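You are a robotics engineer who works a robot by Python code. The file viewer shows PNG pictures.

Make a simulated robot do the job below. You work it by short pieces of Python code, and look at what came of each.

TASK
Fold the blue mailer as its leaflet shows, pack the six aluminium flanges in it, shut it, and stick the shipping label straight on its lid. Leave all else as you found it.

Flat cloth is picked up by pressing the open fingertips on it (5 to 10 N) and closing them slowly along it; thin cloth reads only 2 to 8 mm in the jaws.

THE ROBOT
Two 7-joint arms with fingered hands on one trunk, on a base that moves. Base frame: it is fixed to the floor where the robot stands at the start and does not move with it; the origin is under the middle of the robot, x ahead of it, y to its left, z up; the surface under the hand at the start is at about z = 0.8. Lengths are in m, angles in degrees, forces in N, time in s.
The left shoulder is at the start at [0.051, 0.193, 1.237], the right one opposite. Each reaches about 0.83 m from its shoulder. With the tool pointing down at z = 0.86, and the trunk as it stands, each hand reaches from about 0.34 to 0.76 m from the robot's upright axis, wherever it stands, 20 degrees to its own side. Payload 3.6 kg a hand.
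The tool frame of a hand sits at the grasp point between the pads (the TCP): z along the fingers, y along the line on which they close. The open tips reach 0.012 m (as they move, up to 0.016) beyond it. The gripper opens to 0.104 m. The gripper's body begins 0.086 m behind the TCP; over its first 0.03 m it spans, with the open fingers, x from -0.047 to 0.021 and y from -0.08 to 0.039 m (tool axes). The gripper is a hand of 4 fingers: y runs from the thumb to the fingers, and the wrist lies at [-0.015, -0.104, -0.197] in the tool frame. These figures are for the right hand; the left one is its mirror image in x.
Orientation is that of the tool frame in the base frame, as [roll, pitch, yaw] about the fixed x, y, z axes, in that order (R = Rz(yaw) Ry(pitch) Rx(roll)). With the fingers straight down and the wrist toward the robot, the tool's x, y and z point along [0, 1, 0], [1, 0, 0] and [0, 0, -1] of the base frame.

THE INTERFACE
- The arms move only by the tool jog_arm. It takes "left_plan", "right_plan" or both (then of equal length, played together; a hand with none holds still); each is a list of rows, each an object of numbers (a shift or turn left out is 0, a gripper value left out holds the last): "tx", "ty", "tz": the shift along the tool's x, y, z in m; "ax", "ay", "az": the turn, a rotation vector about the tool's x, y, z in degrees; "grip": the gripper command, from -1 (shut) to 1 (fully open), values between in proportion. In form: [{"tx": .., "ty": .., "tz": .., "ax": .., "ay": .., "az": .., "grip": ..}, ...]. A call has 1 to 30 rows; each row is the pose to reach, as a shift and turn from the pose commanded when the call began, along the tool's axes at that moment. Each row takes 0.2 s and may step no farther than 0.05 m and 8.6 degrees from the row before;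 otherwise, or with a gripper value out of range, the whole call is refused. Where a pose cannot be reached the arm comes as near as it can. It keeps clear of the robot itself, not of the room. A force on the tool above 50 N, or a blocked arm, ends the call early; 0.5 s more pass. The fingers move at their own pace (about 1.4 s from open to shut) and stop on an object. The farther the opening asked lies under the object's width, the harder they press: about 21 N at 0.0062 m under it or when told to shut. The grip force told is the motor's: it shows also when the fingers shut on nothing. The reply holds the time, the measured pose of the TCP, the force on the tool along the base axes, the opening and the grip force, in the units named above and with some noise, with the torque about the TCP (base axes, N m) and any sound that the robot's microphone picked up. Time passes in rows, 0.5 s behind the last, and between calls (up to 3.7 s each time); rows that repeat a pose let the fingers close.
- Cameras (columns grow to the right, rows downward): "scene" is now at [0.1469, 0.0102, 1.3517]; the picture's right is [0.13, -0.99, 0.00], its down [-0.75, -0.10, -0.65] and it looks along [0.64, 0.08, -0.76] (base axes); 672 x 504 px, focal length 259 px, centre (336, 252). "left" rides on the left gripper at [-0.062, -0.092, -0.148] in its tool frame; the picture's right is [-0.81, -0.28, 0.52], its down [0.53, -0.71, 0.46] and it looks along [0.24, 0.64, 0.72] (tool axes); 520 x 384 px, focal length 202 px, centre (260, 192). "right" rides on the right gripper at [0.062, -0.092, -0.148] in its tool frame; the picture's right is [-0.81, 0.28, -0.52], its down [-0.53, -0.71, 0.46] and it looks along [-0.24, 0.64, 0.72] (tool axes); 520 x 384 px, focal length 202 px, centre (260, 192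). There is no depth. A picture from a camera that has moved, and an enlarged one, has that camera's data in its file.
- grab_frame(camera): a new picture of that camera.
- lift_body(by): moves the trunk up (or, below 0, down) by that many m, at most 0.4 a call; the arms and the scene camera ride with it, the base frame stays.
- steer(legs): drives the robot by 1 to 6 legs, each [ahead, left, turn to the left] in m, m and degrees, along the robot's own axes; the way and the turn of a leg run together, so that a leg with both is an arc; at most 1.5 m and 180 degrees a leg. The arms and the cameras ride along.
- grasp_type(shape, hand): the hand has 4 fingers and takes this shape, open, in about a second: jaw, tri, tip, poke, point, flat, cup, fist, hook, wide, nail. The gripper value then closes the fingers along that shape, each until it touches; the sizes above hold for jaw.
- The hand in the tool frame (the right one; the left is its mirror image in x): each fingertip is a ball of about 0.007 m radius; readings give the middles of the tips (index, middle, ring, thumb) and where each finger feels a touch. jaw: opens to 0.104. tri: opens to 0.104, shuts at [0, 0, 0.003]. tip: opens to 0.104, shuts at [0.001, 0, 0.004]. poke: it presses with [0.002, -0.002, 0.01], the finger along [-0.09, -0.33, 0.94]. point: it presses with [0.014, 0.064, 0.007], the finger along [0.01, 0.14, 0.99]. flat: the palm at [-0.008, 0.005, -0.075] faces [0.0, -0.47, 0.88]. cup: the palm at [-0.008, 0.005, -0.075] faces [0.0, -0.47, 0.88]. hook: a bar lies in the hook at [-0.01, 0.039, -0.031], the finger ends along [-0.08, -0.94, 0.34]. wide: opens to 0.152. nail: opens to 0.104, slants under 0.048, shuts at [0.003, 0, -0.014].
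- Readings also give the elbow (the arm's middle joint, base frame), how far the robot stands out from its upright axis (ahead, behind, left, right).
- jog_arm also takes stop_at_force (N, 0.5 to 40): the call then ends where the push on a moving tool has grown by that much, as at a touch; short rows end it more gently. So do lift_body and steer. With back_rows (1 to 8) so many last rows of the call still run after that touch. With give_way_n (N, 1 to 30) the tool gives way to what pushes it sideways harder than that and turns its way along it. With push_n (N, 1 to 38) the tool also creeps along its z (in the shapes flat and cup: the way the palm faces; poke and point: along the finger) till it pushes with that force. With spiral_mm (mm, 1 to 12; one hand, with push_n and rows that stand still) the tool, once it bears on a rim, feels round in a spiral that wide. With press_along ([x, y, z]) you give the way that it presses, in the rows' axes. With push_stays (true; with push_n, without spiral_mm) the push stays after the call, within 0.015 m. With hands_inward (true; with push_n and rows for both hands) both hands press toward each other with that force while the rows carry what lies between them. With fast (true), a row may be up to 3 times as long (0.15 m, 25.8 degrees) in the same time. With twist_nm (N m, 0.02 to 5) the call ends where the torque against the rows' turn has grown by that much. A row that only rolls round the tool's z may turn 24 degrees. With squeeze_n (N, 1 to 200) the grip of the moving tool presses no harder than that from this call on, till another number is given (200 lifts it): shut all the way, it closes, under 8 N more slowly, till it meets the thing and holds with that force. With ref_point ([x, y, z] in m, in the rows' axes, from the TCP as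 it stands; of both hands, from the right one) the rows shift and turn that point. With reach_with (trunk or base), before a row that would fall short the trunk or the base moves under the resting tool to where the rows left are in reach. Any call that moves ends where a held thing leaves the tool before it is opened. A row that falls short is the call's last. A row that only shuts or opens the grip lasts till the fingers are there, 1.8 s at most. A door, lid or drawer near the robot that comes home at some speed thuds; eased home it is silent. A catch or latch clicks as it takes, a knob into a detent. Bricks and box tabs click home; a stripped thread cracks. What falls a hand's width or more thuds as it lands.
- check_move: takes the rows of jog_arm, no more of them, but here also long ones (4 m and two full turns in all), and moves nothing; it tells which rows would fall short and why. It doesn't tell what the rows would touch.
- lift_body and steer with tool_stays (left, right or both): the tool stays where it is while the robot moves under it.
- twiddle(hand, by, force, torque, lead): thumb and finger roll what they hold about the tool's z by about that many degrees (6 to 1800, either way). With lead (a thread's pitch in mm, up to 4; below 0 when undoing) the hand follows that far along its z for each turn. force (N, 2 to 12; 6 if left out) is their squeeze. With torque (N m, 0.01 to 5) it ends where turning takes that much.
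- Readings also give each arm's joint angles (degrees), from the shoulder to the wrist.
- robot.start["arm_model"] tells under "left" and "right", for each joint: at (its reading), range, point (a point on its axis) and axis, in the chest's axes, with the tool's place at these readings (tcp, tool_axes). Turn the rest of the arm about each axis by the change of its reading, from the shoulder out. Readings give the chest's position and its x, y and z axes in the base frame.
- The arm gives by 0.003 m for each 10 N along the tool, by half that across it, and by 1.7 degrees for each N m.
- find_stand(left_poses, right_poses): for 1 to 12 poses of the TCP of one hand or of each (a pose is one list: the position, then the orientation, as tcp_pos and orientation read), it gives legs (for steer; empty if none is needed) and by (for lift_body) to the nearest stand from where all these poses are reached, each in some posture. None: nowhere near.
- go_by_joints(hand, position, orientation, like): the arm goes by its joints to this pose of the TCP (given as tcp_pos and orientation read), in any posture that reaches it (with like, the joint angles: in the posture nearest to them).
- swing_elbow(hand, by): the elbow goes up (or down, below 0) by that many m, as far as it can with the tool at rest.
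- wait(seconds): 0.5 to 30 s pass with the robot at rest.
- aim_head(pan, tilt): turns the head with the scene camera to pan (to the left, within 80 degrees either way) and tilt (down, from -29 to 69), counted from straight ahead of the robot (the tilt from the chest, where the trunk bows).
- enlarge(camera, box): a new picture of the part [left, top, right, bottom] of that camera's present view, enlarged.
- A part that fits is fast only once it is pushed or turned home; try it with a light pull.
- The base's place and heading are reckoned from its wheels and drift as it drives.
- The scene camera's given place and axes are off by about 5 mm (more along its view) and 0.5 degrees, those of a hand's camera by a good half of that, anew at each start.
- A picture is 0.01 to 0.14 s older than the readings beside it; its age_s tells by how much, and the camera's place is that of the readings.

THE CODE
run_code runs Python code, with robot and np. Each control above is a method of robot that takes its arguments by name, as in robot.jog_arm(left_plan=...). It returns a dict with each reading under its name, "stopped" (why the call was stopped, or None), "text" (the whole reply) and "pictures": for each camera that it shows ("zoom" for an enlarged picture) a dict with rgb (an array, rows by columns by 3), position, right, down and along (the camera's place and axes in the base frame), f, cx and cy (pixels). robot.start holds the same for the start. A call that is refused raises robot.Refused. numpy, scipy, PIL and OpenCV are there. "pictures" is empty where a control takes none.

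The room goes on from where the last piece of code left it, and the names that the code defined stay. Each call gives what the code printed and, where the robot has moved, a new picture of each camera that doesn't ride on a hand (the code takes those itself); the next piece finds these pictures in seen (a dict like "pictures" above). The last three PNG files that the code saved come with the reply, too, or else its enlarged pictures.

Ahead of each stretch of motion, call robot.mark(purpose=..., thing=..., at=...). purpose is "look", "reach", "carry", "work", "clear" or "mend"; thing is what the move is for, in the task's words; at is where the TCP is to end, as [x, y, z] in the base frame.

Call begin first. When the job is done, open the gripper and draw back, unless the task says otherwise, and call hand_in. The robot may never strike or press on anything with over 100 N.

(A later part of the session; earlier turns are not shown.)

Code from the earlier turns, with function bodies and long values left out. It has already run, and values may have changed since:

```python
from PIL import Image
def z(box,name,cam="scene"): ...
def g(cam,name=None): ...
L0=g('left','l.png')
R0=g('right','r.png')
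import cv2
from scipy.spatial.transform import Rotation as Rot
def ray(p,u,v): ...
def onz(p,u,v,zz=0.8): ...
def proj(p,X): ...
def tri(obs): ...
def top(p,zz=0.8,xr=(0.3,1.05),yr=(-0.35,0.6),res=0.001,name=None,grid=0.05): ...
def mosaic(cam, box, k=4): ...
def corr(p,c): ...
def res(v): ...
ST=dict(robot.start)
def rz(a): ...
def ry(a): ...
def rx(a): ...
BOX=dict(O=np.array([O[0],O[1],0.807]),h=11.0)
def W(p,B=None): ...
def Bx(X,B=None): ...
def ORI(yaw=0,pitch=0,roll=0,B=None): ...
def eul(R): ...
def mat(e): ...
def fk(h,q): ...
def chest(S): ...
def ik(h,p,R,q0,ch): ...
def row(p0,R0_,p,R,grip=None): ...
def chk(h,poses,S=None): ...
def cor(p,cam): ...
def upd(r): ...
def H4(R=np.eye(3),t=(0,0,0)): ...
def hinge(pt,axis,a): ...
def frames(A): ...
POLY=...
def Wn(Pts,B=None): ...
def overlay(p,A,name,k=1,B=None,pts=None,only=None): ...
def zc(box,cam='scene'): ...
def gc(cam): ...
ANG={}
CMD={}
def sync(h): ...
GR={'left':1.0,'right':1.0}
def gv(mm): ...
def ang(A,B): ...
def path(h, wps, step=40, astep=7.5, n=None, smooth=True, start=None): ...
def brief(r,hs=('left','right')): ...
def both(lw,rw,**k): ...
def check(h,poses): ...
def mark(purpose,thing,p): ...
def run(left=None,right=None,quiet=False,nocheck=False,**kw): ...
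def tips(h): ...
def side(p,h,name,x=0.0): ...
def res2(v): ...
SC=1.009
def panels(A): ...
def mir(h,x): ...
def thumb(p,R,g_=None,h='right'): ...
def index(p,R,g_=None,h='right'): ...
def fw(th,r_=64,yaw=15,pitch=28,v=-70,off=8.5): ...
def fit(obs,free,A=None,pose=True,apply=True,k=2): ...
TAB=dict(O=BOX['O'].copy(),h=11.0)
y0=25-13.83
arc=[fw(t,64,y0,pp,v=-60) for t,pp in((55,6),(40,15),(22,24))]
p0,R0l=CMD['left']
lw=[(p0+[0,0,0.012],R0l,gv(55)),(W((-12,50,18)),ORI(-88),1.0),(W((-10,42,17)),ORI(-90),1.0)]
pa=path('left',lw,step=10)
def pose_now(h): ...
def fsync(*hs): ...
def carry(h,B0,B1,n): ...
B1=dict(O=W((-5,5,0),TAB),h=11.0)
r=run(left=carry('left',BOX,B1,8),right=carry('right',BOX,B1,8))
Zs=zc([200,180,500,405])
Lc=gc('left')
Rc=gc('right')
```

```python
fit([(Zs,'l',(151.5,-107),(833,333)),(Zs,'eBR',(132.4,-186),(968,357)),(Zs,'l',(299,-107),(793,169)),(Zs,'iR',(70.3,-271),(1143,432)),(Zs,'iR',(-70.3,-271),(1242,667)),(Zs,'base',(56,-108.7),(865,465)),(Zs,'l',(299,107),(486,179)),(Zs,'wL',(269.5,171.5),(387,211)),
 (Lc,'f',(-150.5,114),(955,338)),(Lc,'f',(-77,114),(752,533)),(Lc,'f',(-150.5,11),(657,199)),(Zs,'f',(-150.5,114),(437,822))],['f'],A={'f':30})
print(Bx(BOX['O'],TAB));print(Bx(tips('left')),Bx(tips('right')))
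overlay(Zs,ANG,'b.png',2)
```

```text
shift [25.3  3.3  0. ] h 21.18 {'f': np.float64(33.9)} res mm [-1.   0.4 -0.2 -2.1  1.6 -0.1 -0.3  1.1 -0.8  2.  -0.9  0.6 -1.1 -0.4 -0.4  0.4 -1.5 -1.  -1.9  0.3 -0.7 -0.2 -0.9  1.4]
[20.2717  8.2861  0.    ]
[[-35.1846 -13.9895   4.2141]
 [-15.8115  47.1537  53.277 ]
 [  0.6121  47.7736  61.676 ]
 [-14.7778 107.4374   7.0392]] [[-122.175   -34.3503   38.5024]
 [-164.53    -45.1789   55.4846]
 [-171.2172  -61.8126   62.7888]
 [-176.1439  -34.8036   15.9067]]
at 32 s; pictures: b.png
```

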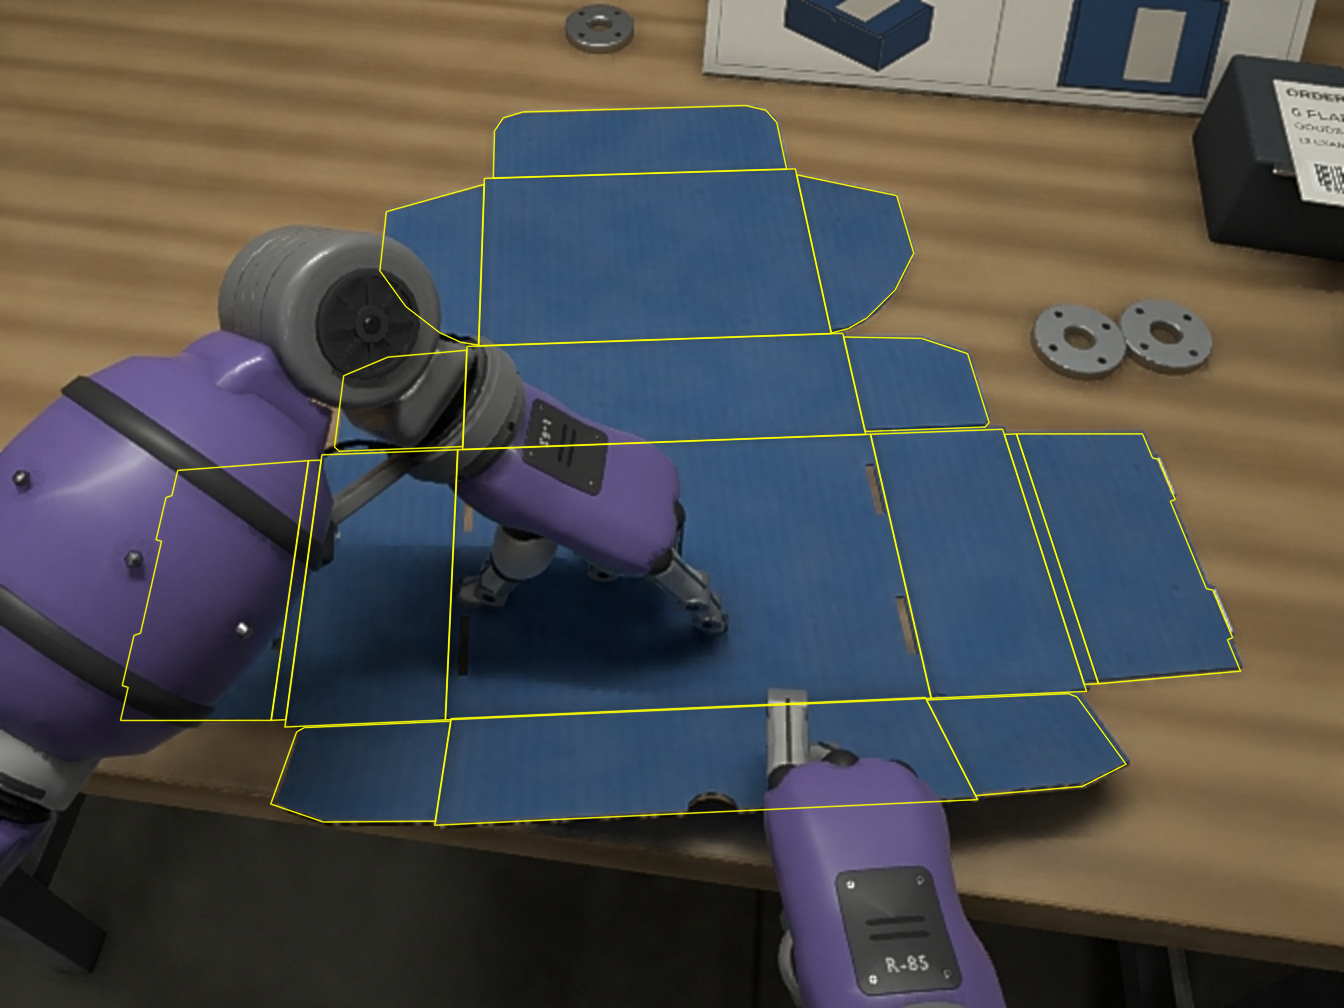

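```python
p0,R0l=CMD['left']
lw=[(p0+[0,0,0.010],R0l,gv(95)),(W((-8,35,11)),ORI(-90),gv(72))]
rw=[fw(28,84,0,28,v=-55),fw(34,65,5,24,v=-82)]
mark('mend','blue mailer',W((-8,35,3)))
r=run(**both(lw,rw,step=14))
r=run(left=[(*CMD['left'],GR['left'])]*7,push_n=28,push_stays=True)
print(ST['left_fingertips'],Bx(tips('left')))
```

```text
> left joints allow a turn about the tool's z of: [160.0, -70.0]
  > right joints allow a turn about the tool's z of: [20.0, -310.0]
left B [-7.7 36.  12.6] F [-0.1 -0.9  5.6] w 0.0842 gf 20.8 err [0.3 1.  1.6] 0.1 elb [-228.  300.  151.] {'touch': [[-0.0022, 0.0387, 0.0115], None, None, [-0.0048, -0.0398, 0.0117]]}
right B [-102.3  -79.6   27.4] F [-0.5 -0.1 -1. ] w 0.044 gf 0.1 err [0.7 0.9 0.7] 0.4 elb [-508. -280.  174.] {}
STOPPED: stopped in row 2 (left hand): the held thing left the tool; the commanded pose is now the measured one
  > left joints allow a turn about the tool's z of: [160.0, -70.0]
  > stopped in row 2 (left hand): the held thing left the tool; the commanded pose is now the measured one
left B [-8.  33.3 13.7] F [-0.3  0.3 -0.3] w 0.0717 gf 20.7 err [0. 0. 0.] 0.0 elb [-230.  298.  153.] {'mean force': [0.56, -2.1, 7.38]}
[[-0.0026, 0.0134, 0.0016], [0.0091, -0.0033, -0.0555], [0.0246, -0.0064, -0.0641], [-0.0009, -0.0127, 0.0002]] [[-10.5991  19.9039  12.2404]
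 [  1.0954  37.2046  69.1624]
 [ 16.5943  40.3994  77.7295]
 [ -8.9075  46.0176  13.367 ]]
at 35 s; pictures: scene
```

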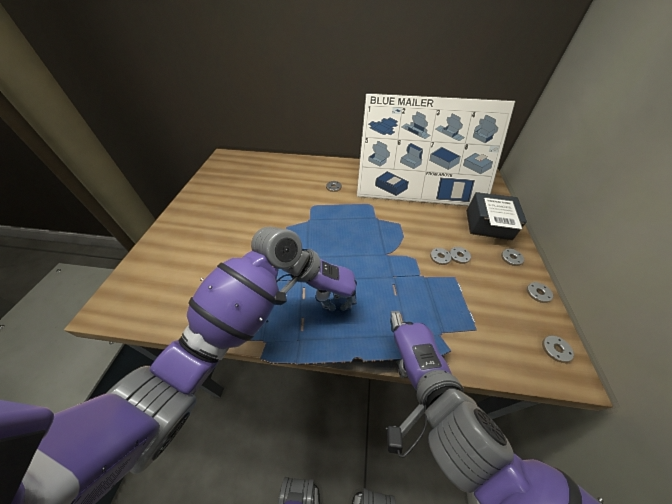

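```python
pa=[(W((-8,35,20)),ORI(-90),gv(84))]*4
r=run(left=pa)
print(ST['left_fingertips'])
```

```text
> left joints allow a turn about the tool's z of: [160.0, -70.0]
left B [-7.4 36.1 18.4] F [ 1.1 -0.8  0. ] w 0.0861 gf 0.1 err [ 0.6  1.1 -1.6] 0.1 elb [-225.  301.  151.] {'mean force': [0.13, 0.02, -0.17]}
[[0.0006, 0.0493, 0.004], [0.0088, -0.0042, -0.048], [0.0243, -0.0066, -0.0551], [0.0003, -0.0505, 0.003]]
at 36 s; pictures: scene
```

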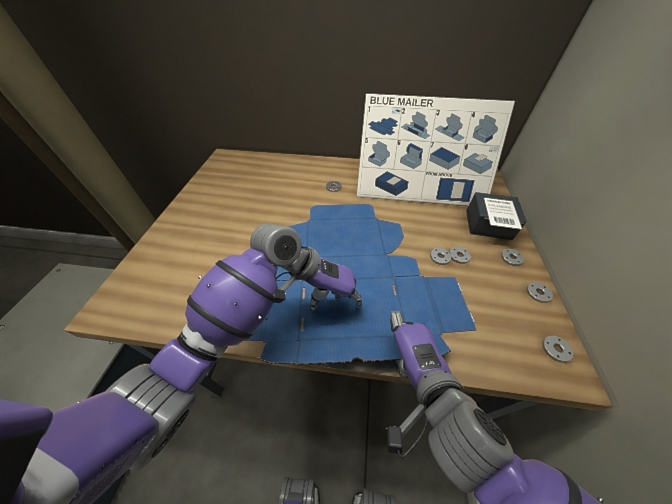

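```python
mark('work','blue mailer',W((-8,35,10)))
r=run(left=[(*CMD['left'],GR['left'])]*7,push_n=25,push_stays=True)
print(ST['left_fingertips'],Bx(tips('left')))
Zs=zc([200,180,500,405]);Lc=gc('left');ANG['f']=41
overlay(Lc,ANG,'a.png',2);overlay(Zs,ANG,'b.png',2)
```

```text
> left joints allow a turn about the tool's z of: [160.0, -70.0]
left B [-6.7 34.2  9.1] F [-2.4  1.7 23.6] w 0.0828 gf 1.6 err [-0.4  0.3  7.1] 0.0 elb [-224.  300.  151.] {'mean force': [-1.58, 0.91, 16.78], 'touch': [[-0.0036, 0.0536, 0.0105], None, None, [-0.0037, -0.0581, 0.0087]]}
[[0.0, 0.0484, 0.0038], [0.0089, -0.004, -0.0517], [0.0251, -0.0079, -0.059], [-0.0011, -0.0517, 0.0033]] [[ -6.7459 -14.2236   5.7226]
 [  1.9412  38.6464  60.809 ]
 [ 18.1086  42.5869  68.1594]
 [ -7.7011  85.8784   5.3433]]
at 38 s; pictures: scene, a.png, b.png
```

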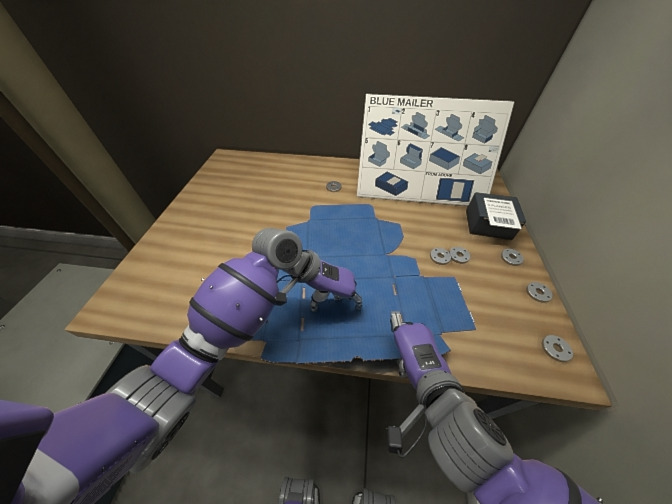

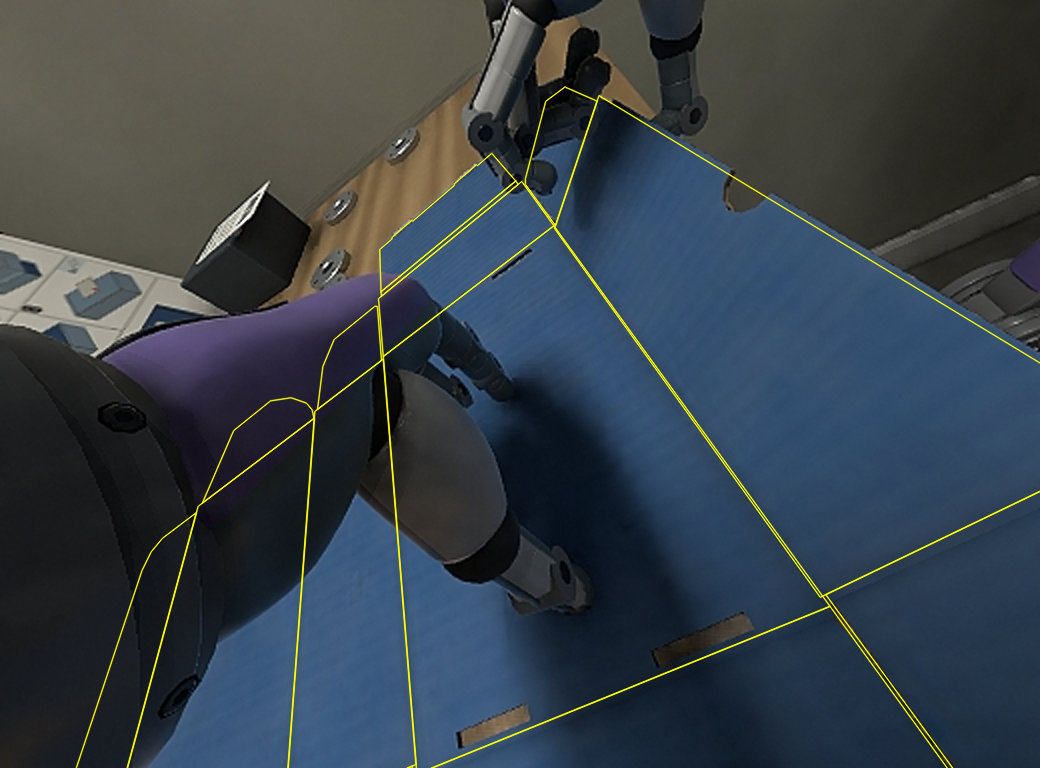

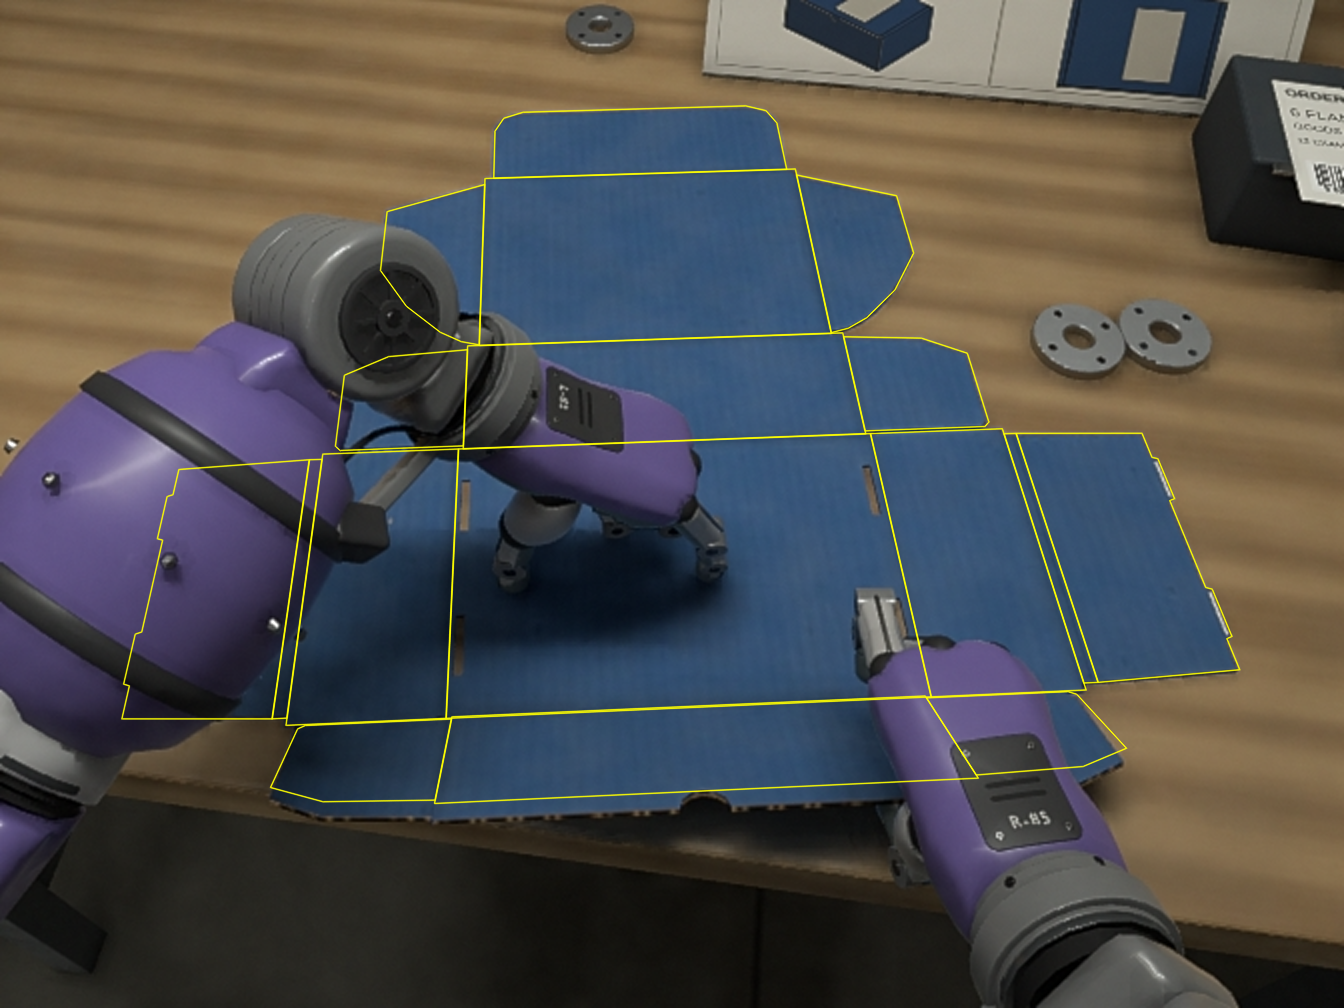

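```python
BOX['O']=W((0,1.2,0))
fsync('right')
arc=[fw(t,64,5,max(0,24-24*(t-34)/60),v=-80) for t in range(40,121,10)]
pa=path('right',arc,step=12)
mark('work','blue mailer front wall',arc[-1][0])
r=run(right=pa+[pa[-1]]*2)
Lc1=gc('left');Zs1=zc([200,180,500,405])
arc=[fw(t,64,5,0,v=-80) for t in (105,90,75)]
r=run(right=path('right',arc,step=15))
Zs=zc([200,180,500,405]);Lc=gc('left');ANG['f']=90
overlay(Zs1,{'f':120},'c.png',2)
overlay(Lc,ANG,'a.png',2);overlay(Zs,ANG,'b.png',2)
```

```text
> right joints allow a turn about the tool's z of: [90.0, -230.0]
right B [-27.  -78.6  44.6] F [-3.8  0.4 -0.3] w 0.0436 gf 0.1 err [-3.7  0.3  0.9] 0.6 elb [-351. -265.  156.] {'mean force': [-3.72, -1.58, -0.11], 'touch': [None, None, None, [-0.0019, -0.024, -0.0069]]}
  > right joints allow a turn about the tool's z of: [80.0, -240.0]
right B [-75.2 -78.9  43. ] F [-0.3  0.   0.3] w 0.0436 gf 0.1 err [-2.5 -0.  -0.6] 0.1 elb [-389. -278.  154.] {}
at 42 s; pictures: scene, c.png, a.png, b.png
```

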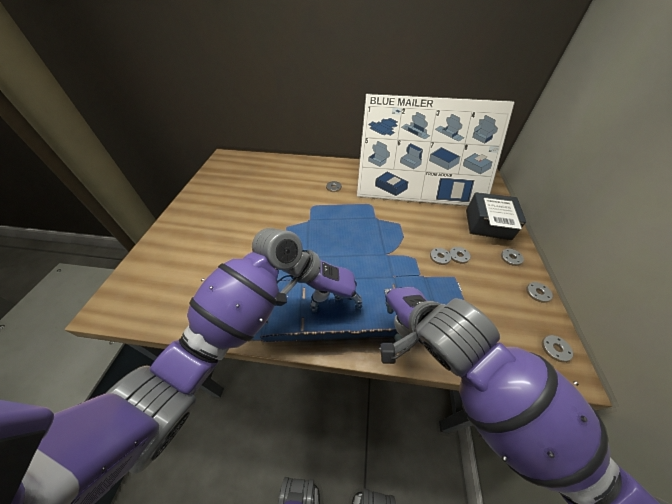

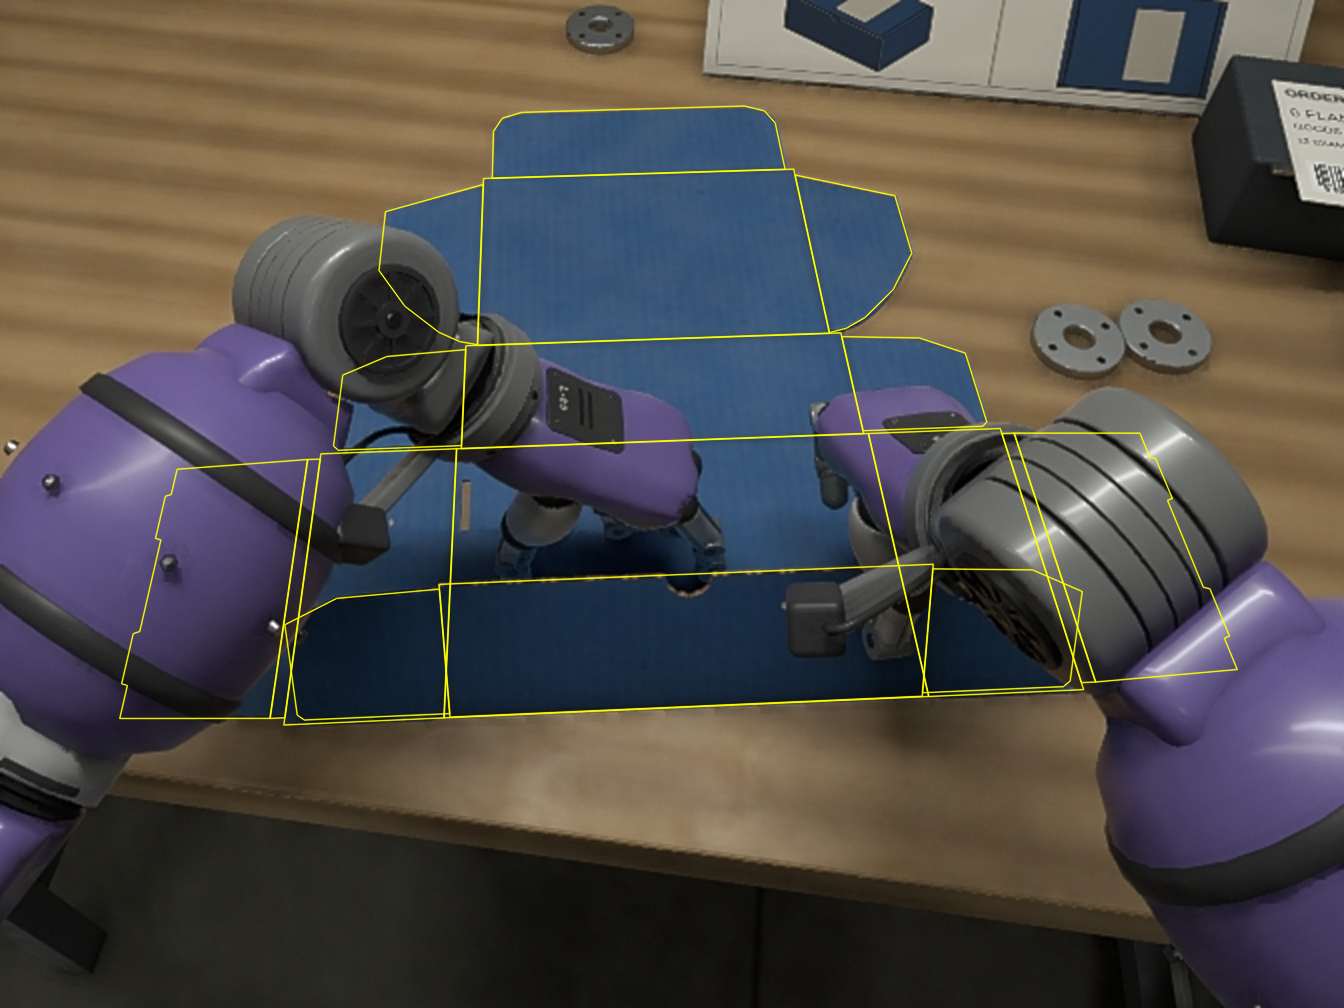

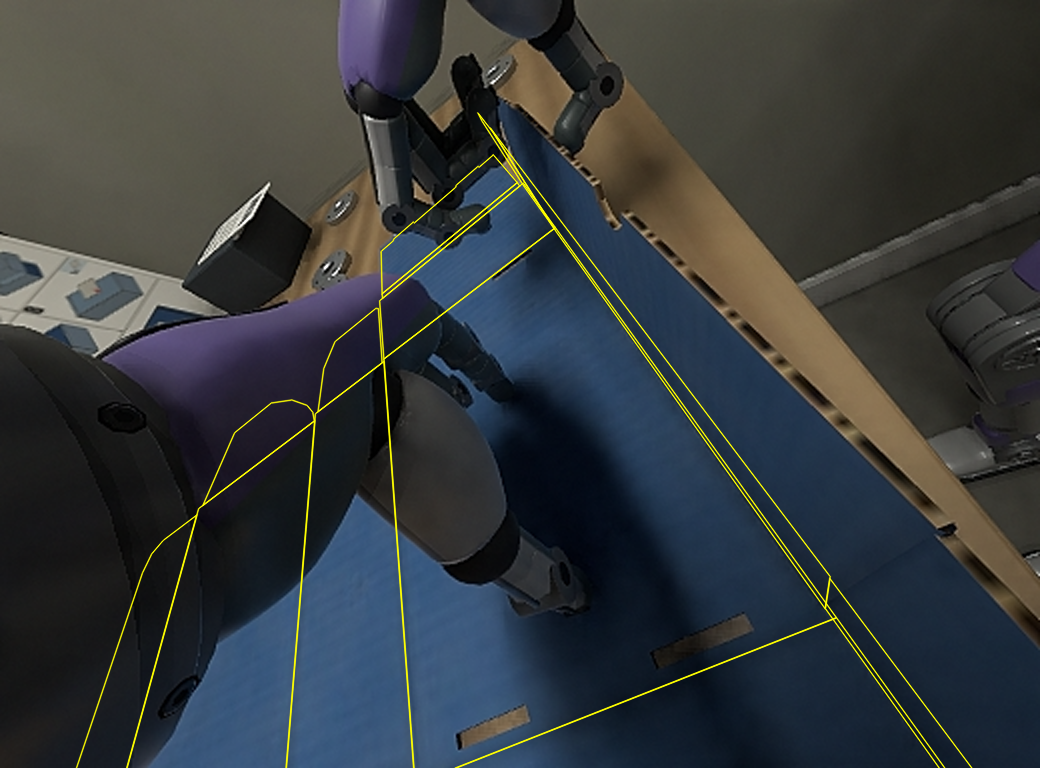

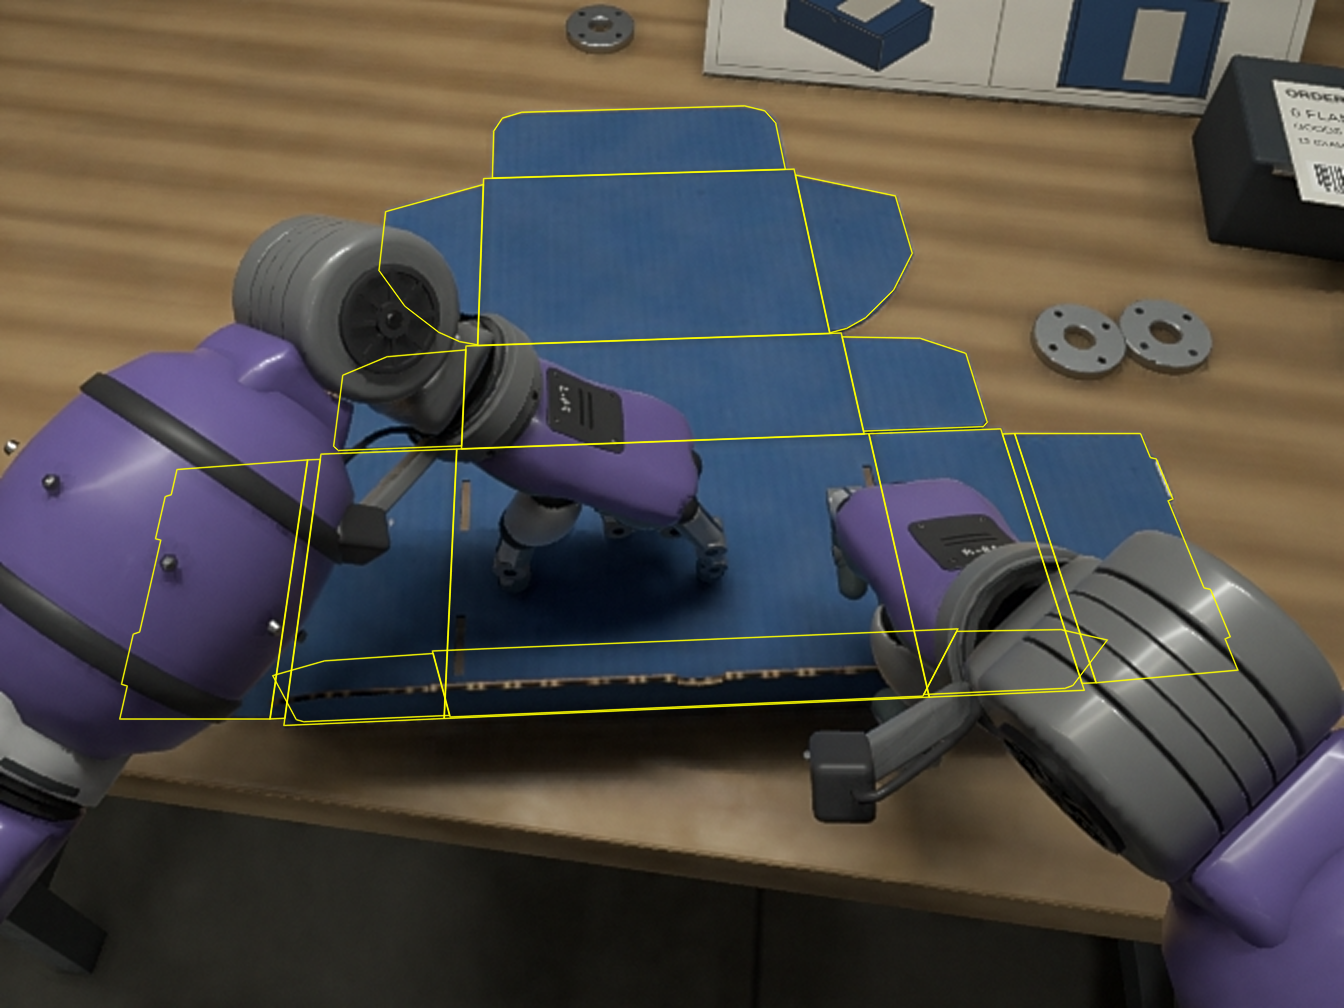

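```python
fit([(Zs,'f',(-150.5,114),(432,687)),(Lc,'f',(-150.5,114),(950,528)),(Lc,'f',(-150.5,11),(627,214))],['f'],A={'f':80},pose=False)
arc=[fw(t,64,5,0,v=-80) for t in (90,105,120,132,141)]
pa=path('right',arc,step=12)
r=run(right=pa+[pa[-1]]*2)
Lc1=gc('left');Zs1=zc([200,180,500,405])
arc=[fw(t,64,5,0,v=-80) for t in (125,105,84)]
r=run(right=path('right',arc,step=18))
Zs=zc([200,180,500,405]);Lc=gc('left');ANG['f']=90
overlay(Zs1,{'f':141},'c.png',2)
overlay(Lc,ANG,'a.png',2);overlay(Zs,ANG,'b.png',2)
```

```text
shift [0. 0. 0.] h 21.18 {'f': np.float64(77.1)} res mm [-0.5  1.1 -0.5  0.1 -0.6  0. ]
  > right joints allow a turn about the tool's z of: [100.0, -220.0]
right B [ -6.7 -79.6  31.7] F [-9.8 -1.3  5.4] w 0.0442 gf 0.1 err [-3.2 -0.7  0.8] 0.2 elb [-342. -259.  157.] {'mean force': [-7.93, -3.95, 5.29], 'touch': [None, None, None, [-0.0022, -0.0252, -0.0067]]}
  > right joints allow a turn about the tool's z of: [80.0, -240.0]
right B [-63.7 -78.9  45.8] F [0.4 0.2 0.4] w 0.0441 gf 0.0 err [-0.6  0.  -1. ] 0.1 elb [-380. -278.  159.] {}
at 46 s; pictures: scene, c.png, a.png, b.png
```

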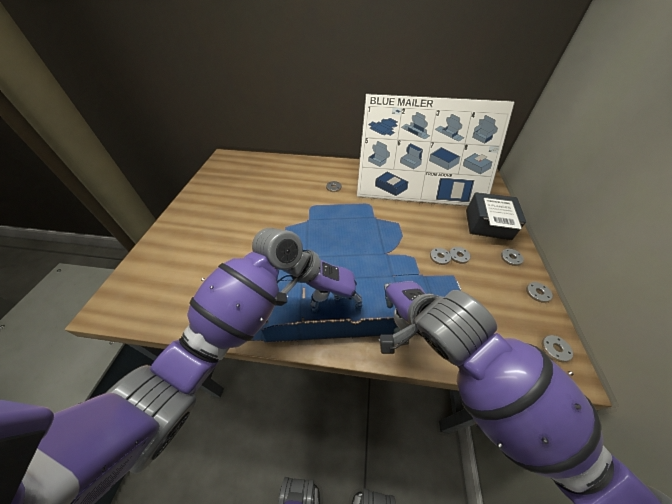

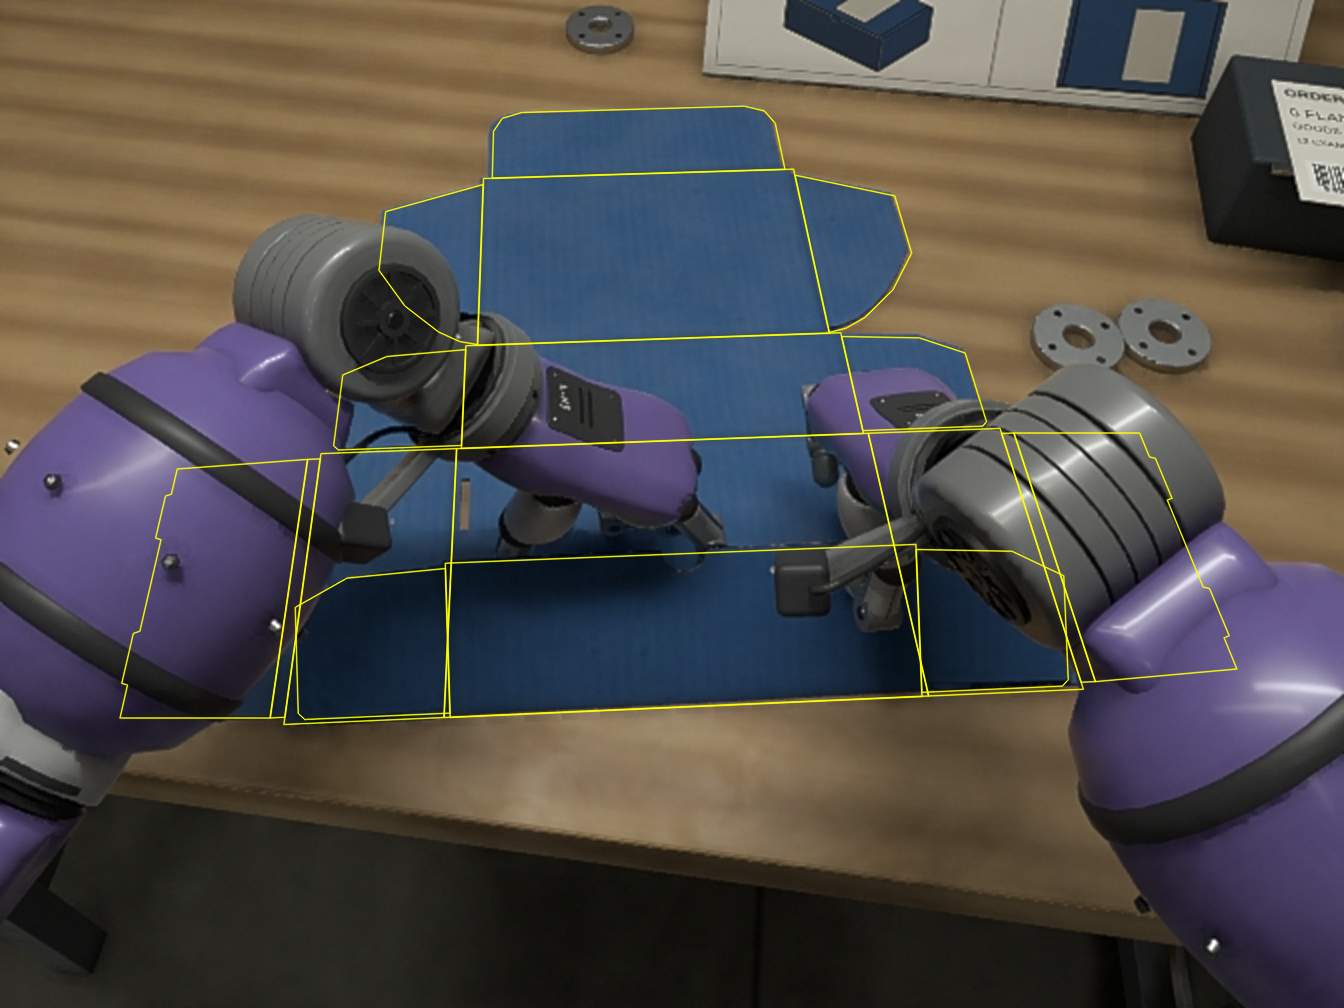

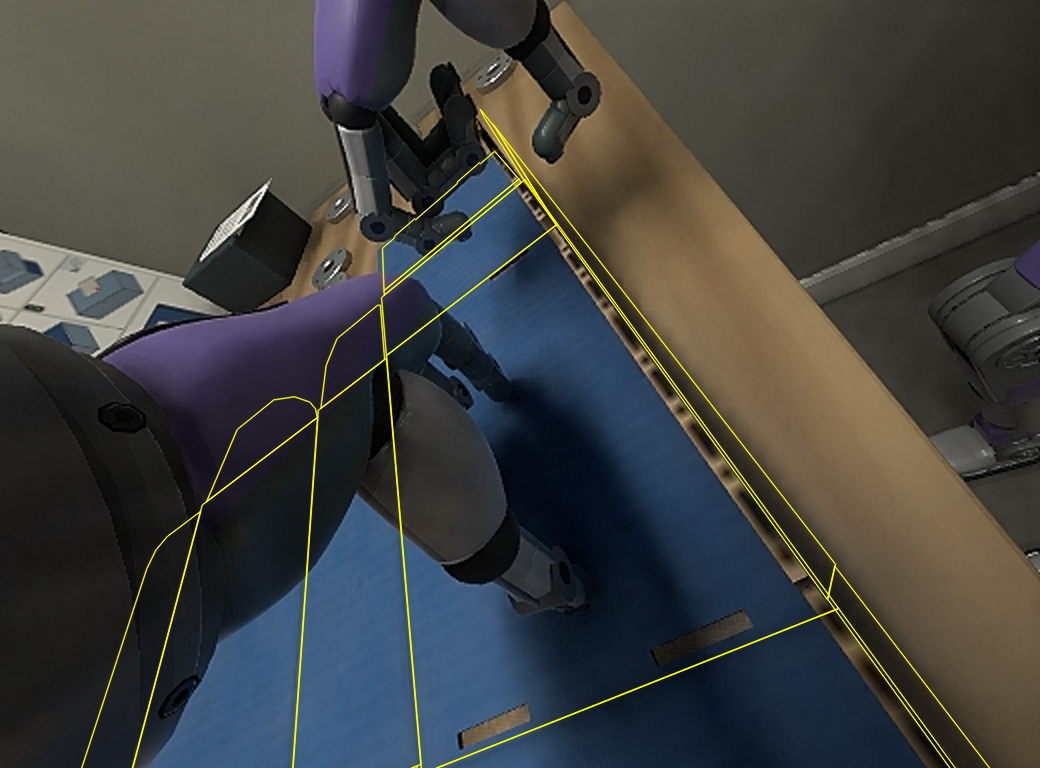

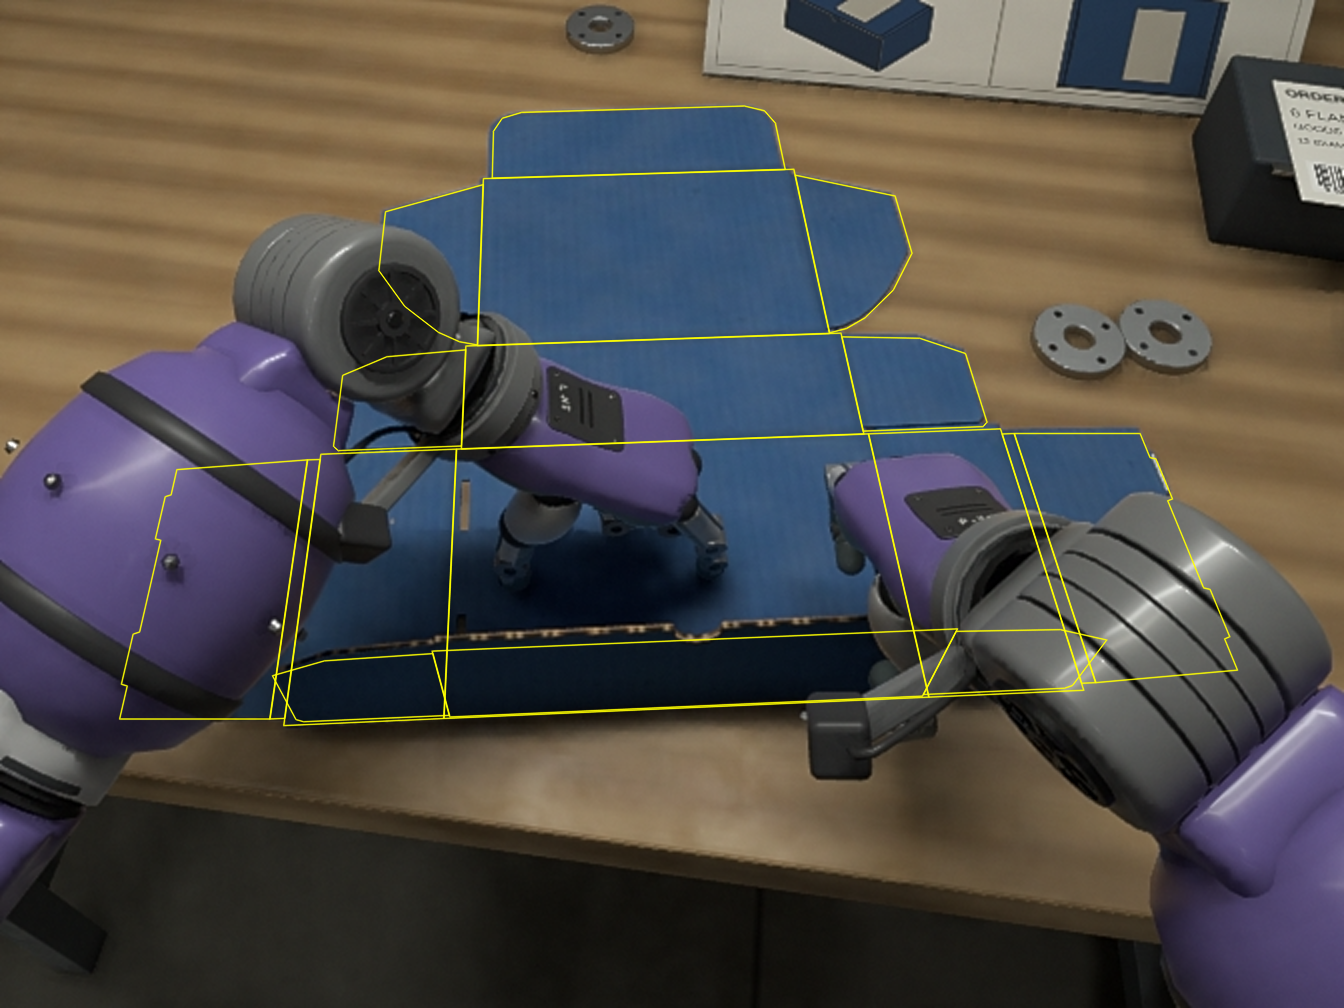

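```python
ANG['f']=94.5;BOX['h']+=0.4;BOX['O']=W((1,0,0))
def hand_spheres(h,w=44,shape='nail'):
    # right-hand tool frame, mm; returns names, centres, radii
    t=np.clip((w-48)/16,0,1) if shape=='nail' else 1
    y=w/2+7.3
    caps=[]
    if shape in('nail','jaw','tip'):
        ip=np.array([1,y-.5,-14.2+t*(18.2-max(0,w-84)*.1)]);tp=np.array([1,-y-.5,-15+t*(18.2-max(0,w-84)*.07)])
        if w<40 and shape=='nail': ip[2]=tp[2]=-14.3
    else:
        ip=np.array([14,63,0.]);tp=np.array([8,-5,-35.])
    def chain(b,tip,L1,L2,d,sg):
        e=tip-d;v_=e-b;D=np.linalg.norm(v_);D=min(D,L1+L2-.01);a=(L1*L1-L2*L2+D*D)/(2*D);hh=np.sqrt(max(L1*L1-a*a,0));u_=v_/np.linalg.norm(v_)
        n=np.array([0,u_[2],-u_[1]])*sg;return b+a*u_+hh*n,e
    di=(1-t)*np.array([0,-16,3.3])+t*np.array([0,-5+max(0,w-84)*.1,15.6]);dt=(1-t)*np.array([0,23.2,5.5])+t*np.array([0,8-max(0,w-84)*.5,22.5])
    if shape=='point': di=np.array([0,-2,16.]);dt=np.array([-8,22,0.])
    mcp=np.array([8,32.5,-79.]);pip,dip=chain(mcp,ip,45,26.5,di,1)
    cmc=np.array([3,-30,-98.]);tm,ti=chain(cmc,tp,45,35.6,dt,-1)
    caps+=[('ipad',ip,ip,6.8),('idist',dip,dip,7.5),('imid',pip,dip,7.5),('iprox',mcp,pip,8.5)]
    caps+=[('tpad',tp,tp,7),('tdist',ti,(ti+tp)/2,8.5),('tprox',tm,ti,10.5),('tbulge',cmc*.75+tm*.25,cmc*.25+tm*.75,17)]
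    for x,dz,n in((-10,0,'mid'),(-27,-7,'ring')):
        m=np.array([x,28,-78+dz*.5])
        if shape=='jaw':
            tpp=np.array([x-1,y,3+dz*.6]);p2,d2=chain(m,tpp,45,26.5,di,1);caps+=[(n,m,p2,8.5),(n,p2,d2,7.5),(n+'pad',tpp,tpp,7)]
        else:
            p2=np.array([x,31,-31+dz]);d2=np.array([x,3,-31+dz]);caps+=[(n,m,p2,8),(n,p2,d2,7.5),(n,d2,np.array([x,-5,-50+dz]),7)]
    for x in(7,-10,-28): caps+=[('palm',np.array([x,17,-86.]),np.array([x*.8-3,-45,-122.]),15)]
    caps+=[('cuff',np.array([-15,-58,-137.]),np.array([-15,-80,-166.]),38),('wrist',np.array([-15,-104,-197.]),np.array([-15,-104,-197.]),55),('cam',np.array([64,-98,-156.]),np.array([40,-85,-165.]),19)]
    N=[];C=[];Rr=[]
    for n,a,b,r_ in caps:
        k=max(1,int(np.ceil(np.linalg.norm(b-a)/(r_*.8)))+1) if np.linalg.norm(b-a)>0 else 1
        for s in np.linspace(0,1,k): N.append(n);C.append(a+(b-a)*s);Rr.append(r_)
    C=np.array(C)
    if h=='left': C=C*[-1,1,1]
    return np.array(N),C,np.array(Rr)
def dist_poly(C,Q):
    n=np.cross(Q[1]-Q[0],Q[2]-Q[0])
    if np.linalg.norm(n)<1e-6: n=np.cross(Q[1]-Q[0],Q[3]-Q[0])
    n/=np.linalg.norm(n);e1=Q[1]-Q[0];e1=e1/np.linalg.norm(e1);e2=np.cross(n,e1)
    q=np.stack([(Q-Q[0])@e1,(Q-Q[0])@e2],1);c=np.stack([(C-Q[0])@e1,(C-Q[0])@e2],1);hn=(C-Q[0])@n
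    a=q[None];b=np.roll(q,-1,0)[None];cc=c[:,None]
    t=np.clip(((cc-a)*(b-a)).sum(-1)/((b-a)**2).sum(-1),0,1);d=np.linalg.norm(cc-a-t[...,None]*(b-a),axis=-1).min(1)
    cross=((a[...,1]>cc[...,1])!=(b[...,1]>cc[...,1]))&(cc[...,0]<(b[...,0]-a[...,0])*(cc[...,1]-a[...,1])/(b[...,1]-a[...,1]+1e-12)+a[...,0])
    d[cross.sum(1)%2==1]=0
    return np.hypot(d,hn)
def midpanels(A):
    T=frames(A)
    return {k:SC*(np.c_[np.array(POLY[k],float),-np.ones(len(POLY[k])),np.ones(len(POLY[k]))]@T[k].T)[:,:3] for k in POLY}
def inB(h,p,R,w,shape='nail',B=None):
    N,C,Rr=hand_spheres(h,w,shape);return N,Bx(p+C/1000@R.T,B),Rr
def clear(h,p,R,A,w=44,shape='nail',lim=4,other=None,B=None):
    N,C,Rr=inB(h,p,R,w,shape,B);out={}
    for k,Q in midpanels(A).items():
        d=dist_poly(C,Q)-Rr-1
        for n in set(N[d<lim]): out[n+'/'+k]=int(round(d[N==n].min()))
    d=C[:,2]+2-Rr
    for n in set(N[d<lim]): out[n+'/table']=int(round(d[N==n].min()))
    if other is not None:
        d=np.linalg.norm(C[:,None]-other[1][None],axis=-1)-Rr[:,None]-other[2][None]
        if d.min()<25: i,j=np.unravel_index(d.argmin(),d.shape);out[N[i]+'/other '+other[0][j]]=int(d.min())
    return {str(k):v for k,v in out.items()}
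def draw_hand(p,h,w,name,shape='nail',k=2):
    im=np.ascontiguousarray(cv2.resize(p['rgb'],None,fx=k,fy=k));N,C,Rr=hand_spheres(h,w,shape);pp,RR=pose_now(h)
    X=pp+C/1000@RR.T
    for x,r_ in zip(X,Rr):
        uv=proj(p,x)*k;cv2.circle(im,(int(uv[0]),int(uv[1])),int(r_/1000*p['f']*k/((x-p['position'])@p['along'])),(255,255,0),1)
    Image.fromarray(im).save(name)
draw_hand(zc([200,220,400,370]),'left',84,'a.png');draw_hand(zc([130,0,390,192],'left'),'right',44,'b.png');draw_hand(zc([60,0,320,192],'right'),'left',84,'c.png')
```

```text
at 46 s; pictures: a.png, b.png, c.png
```

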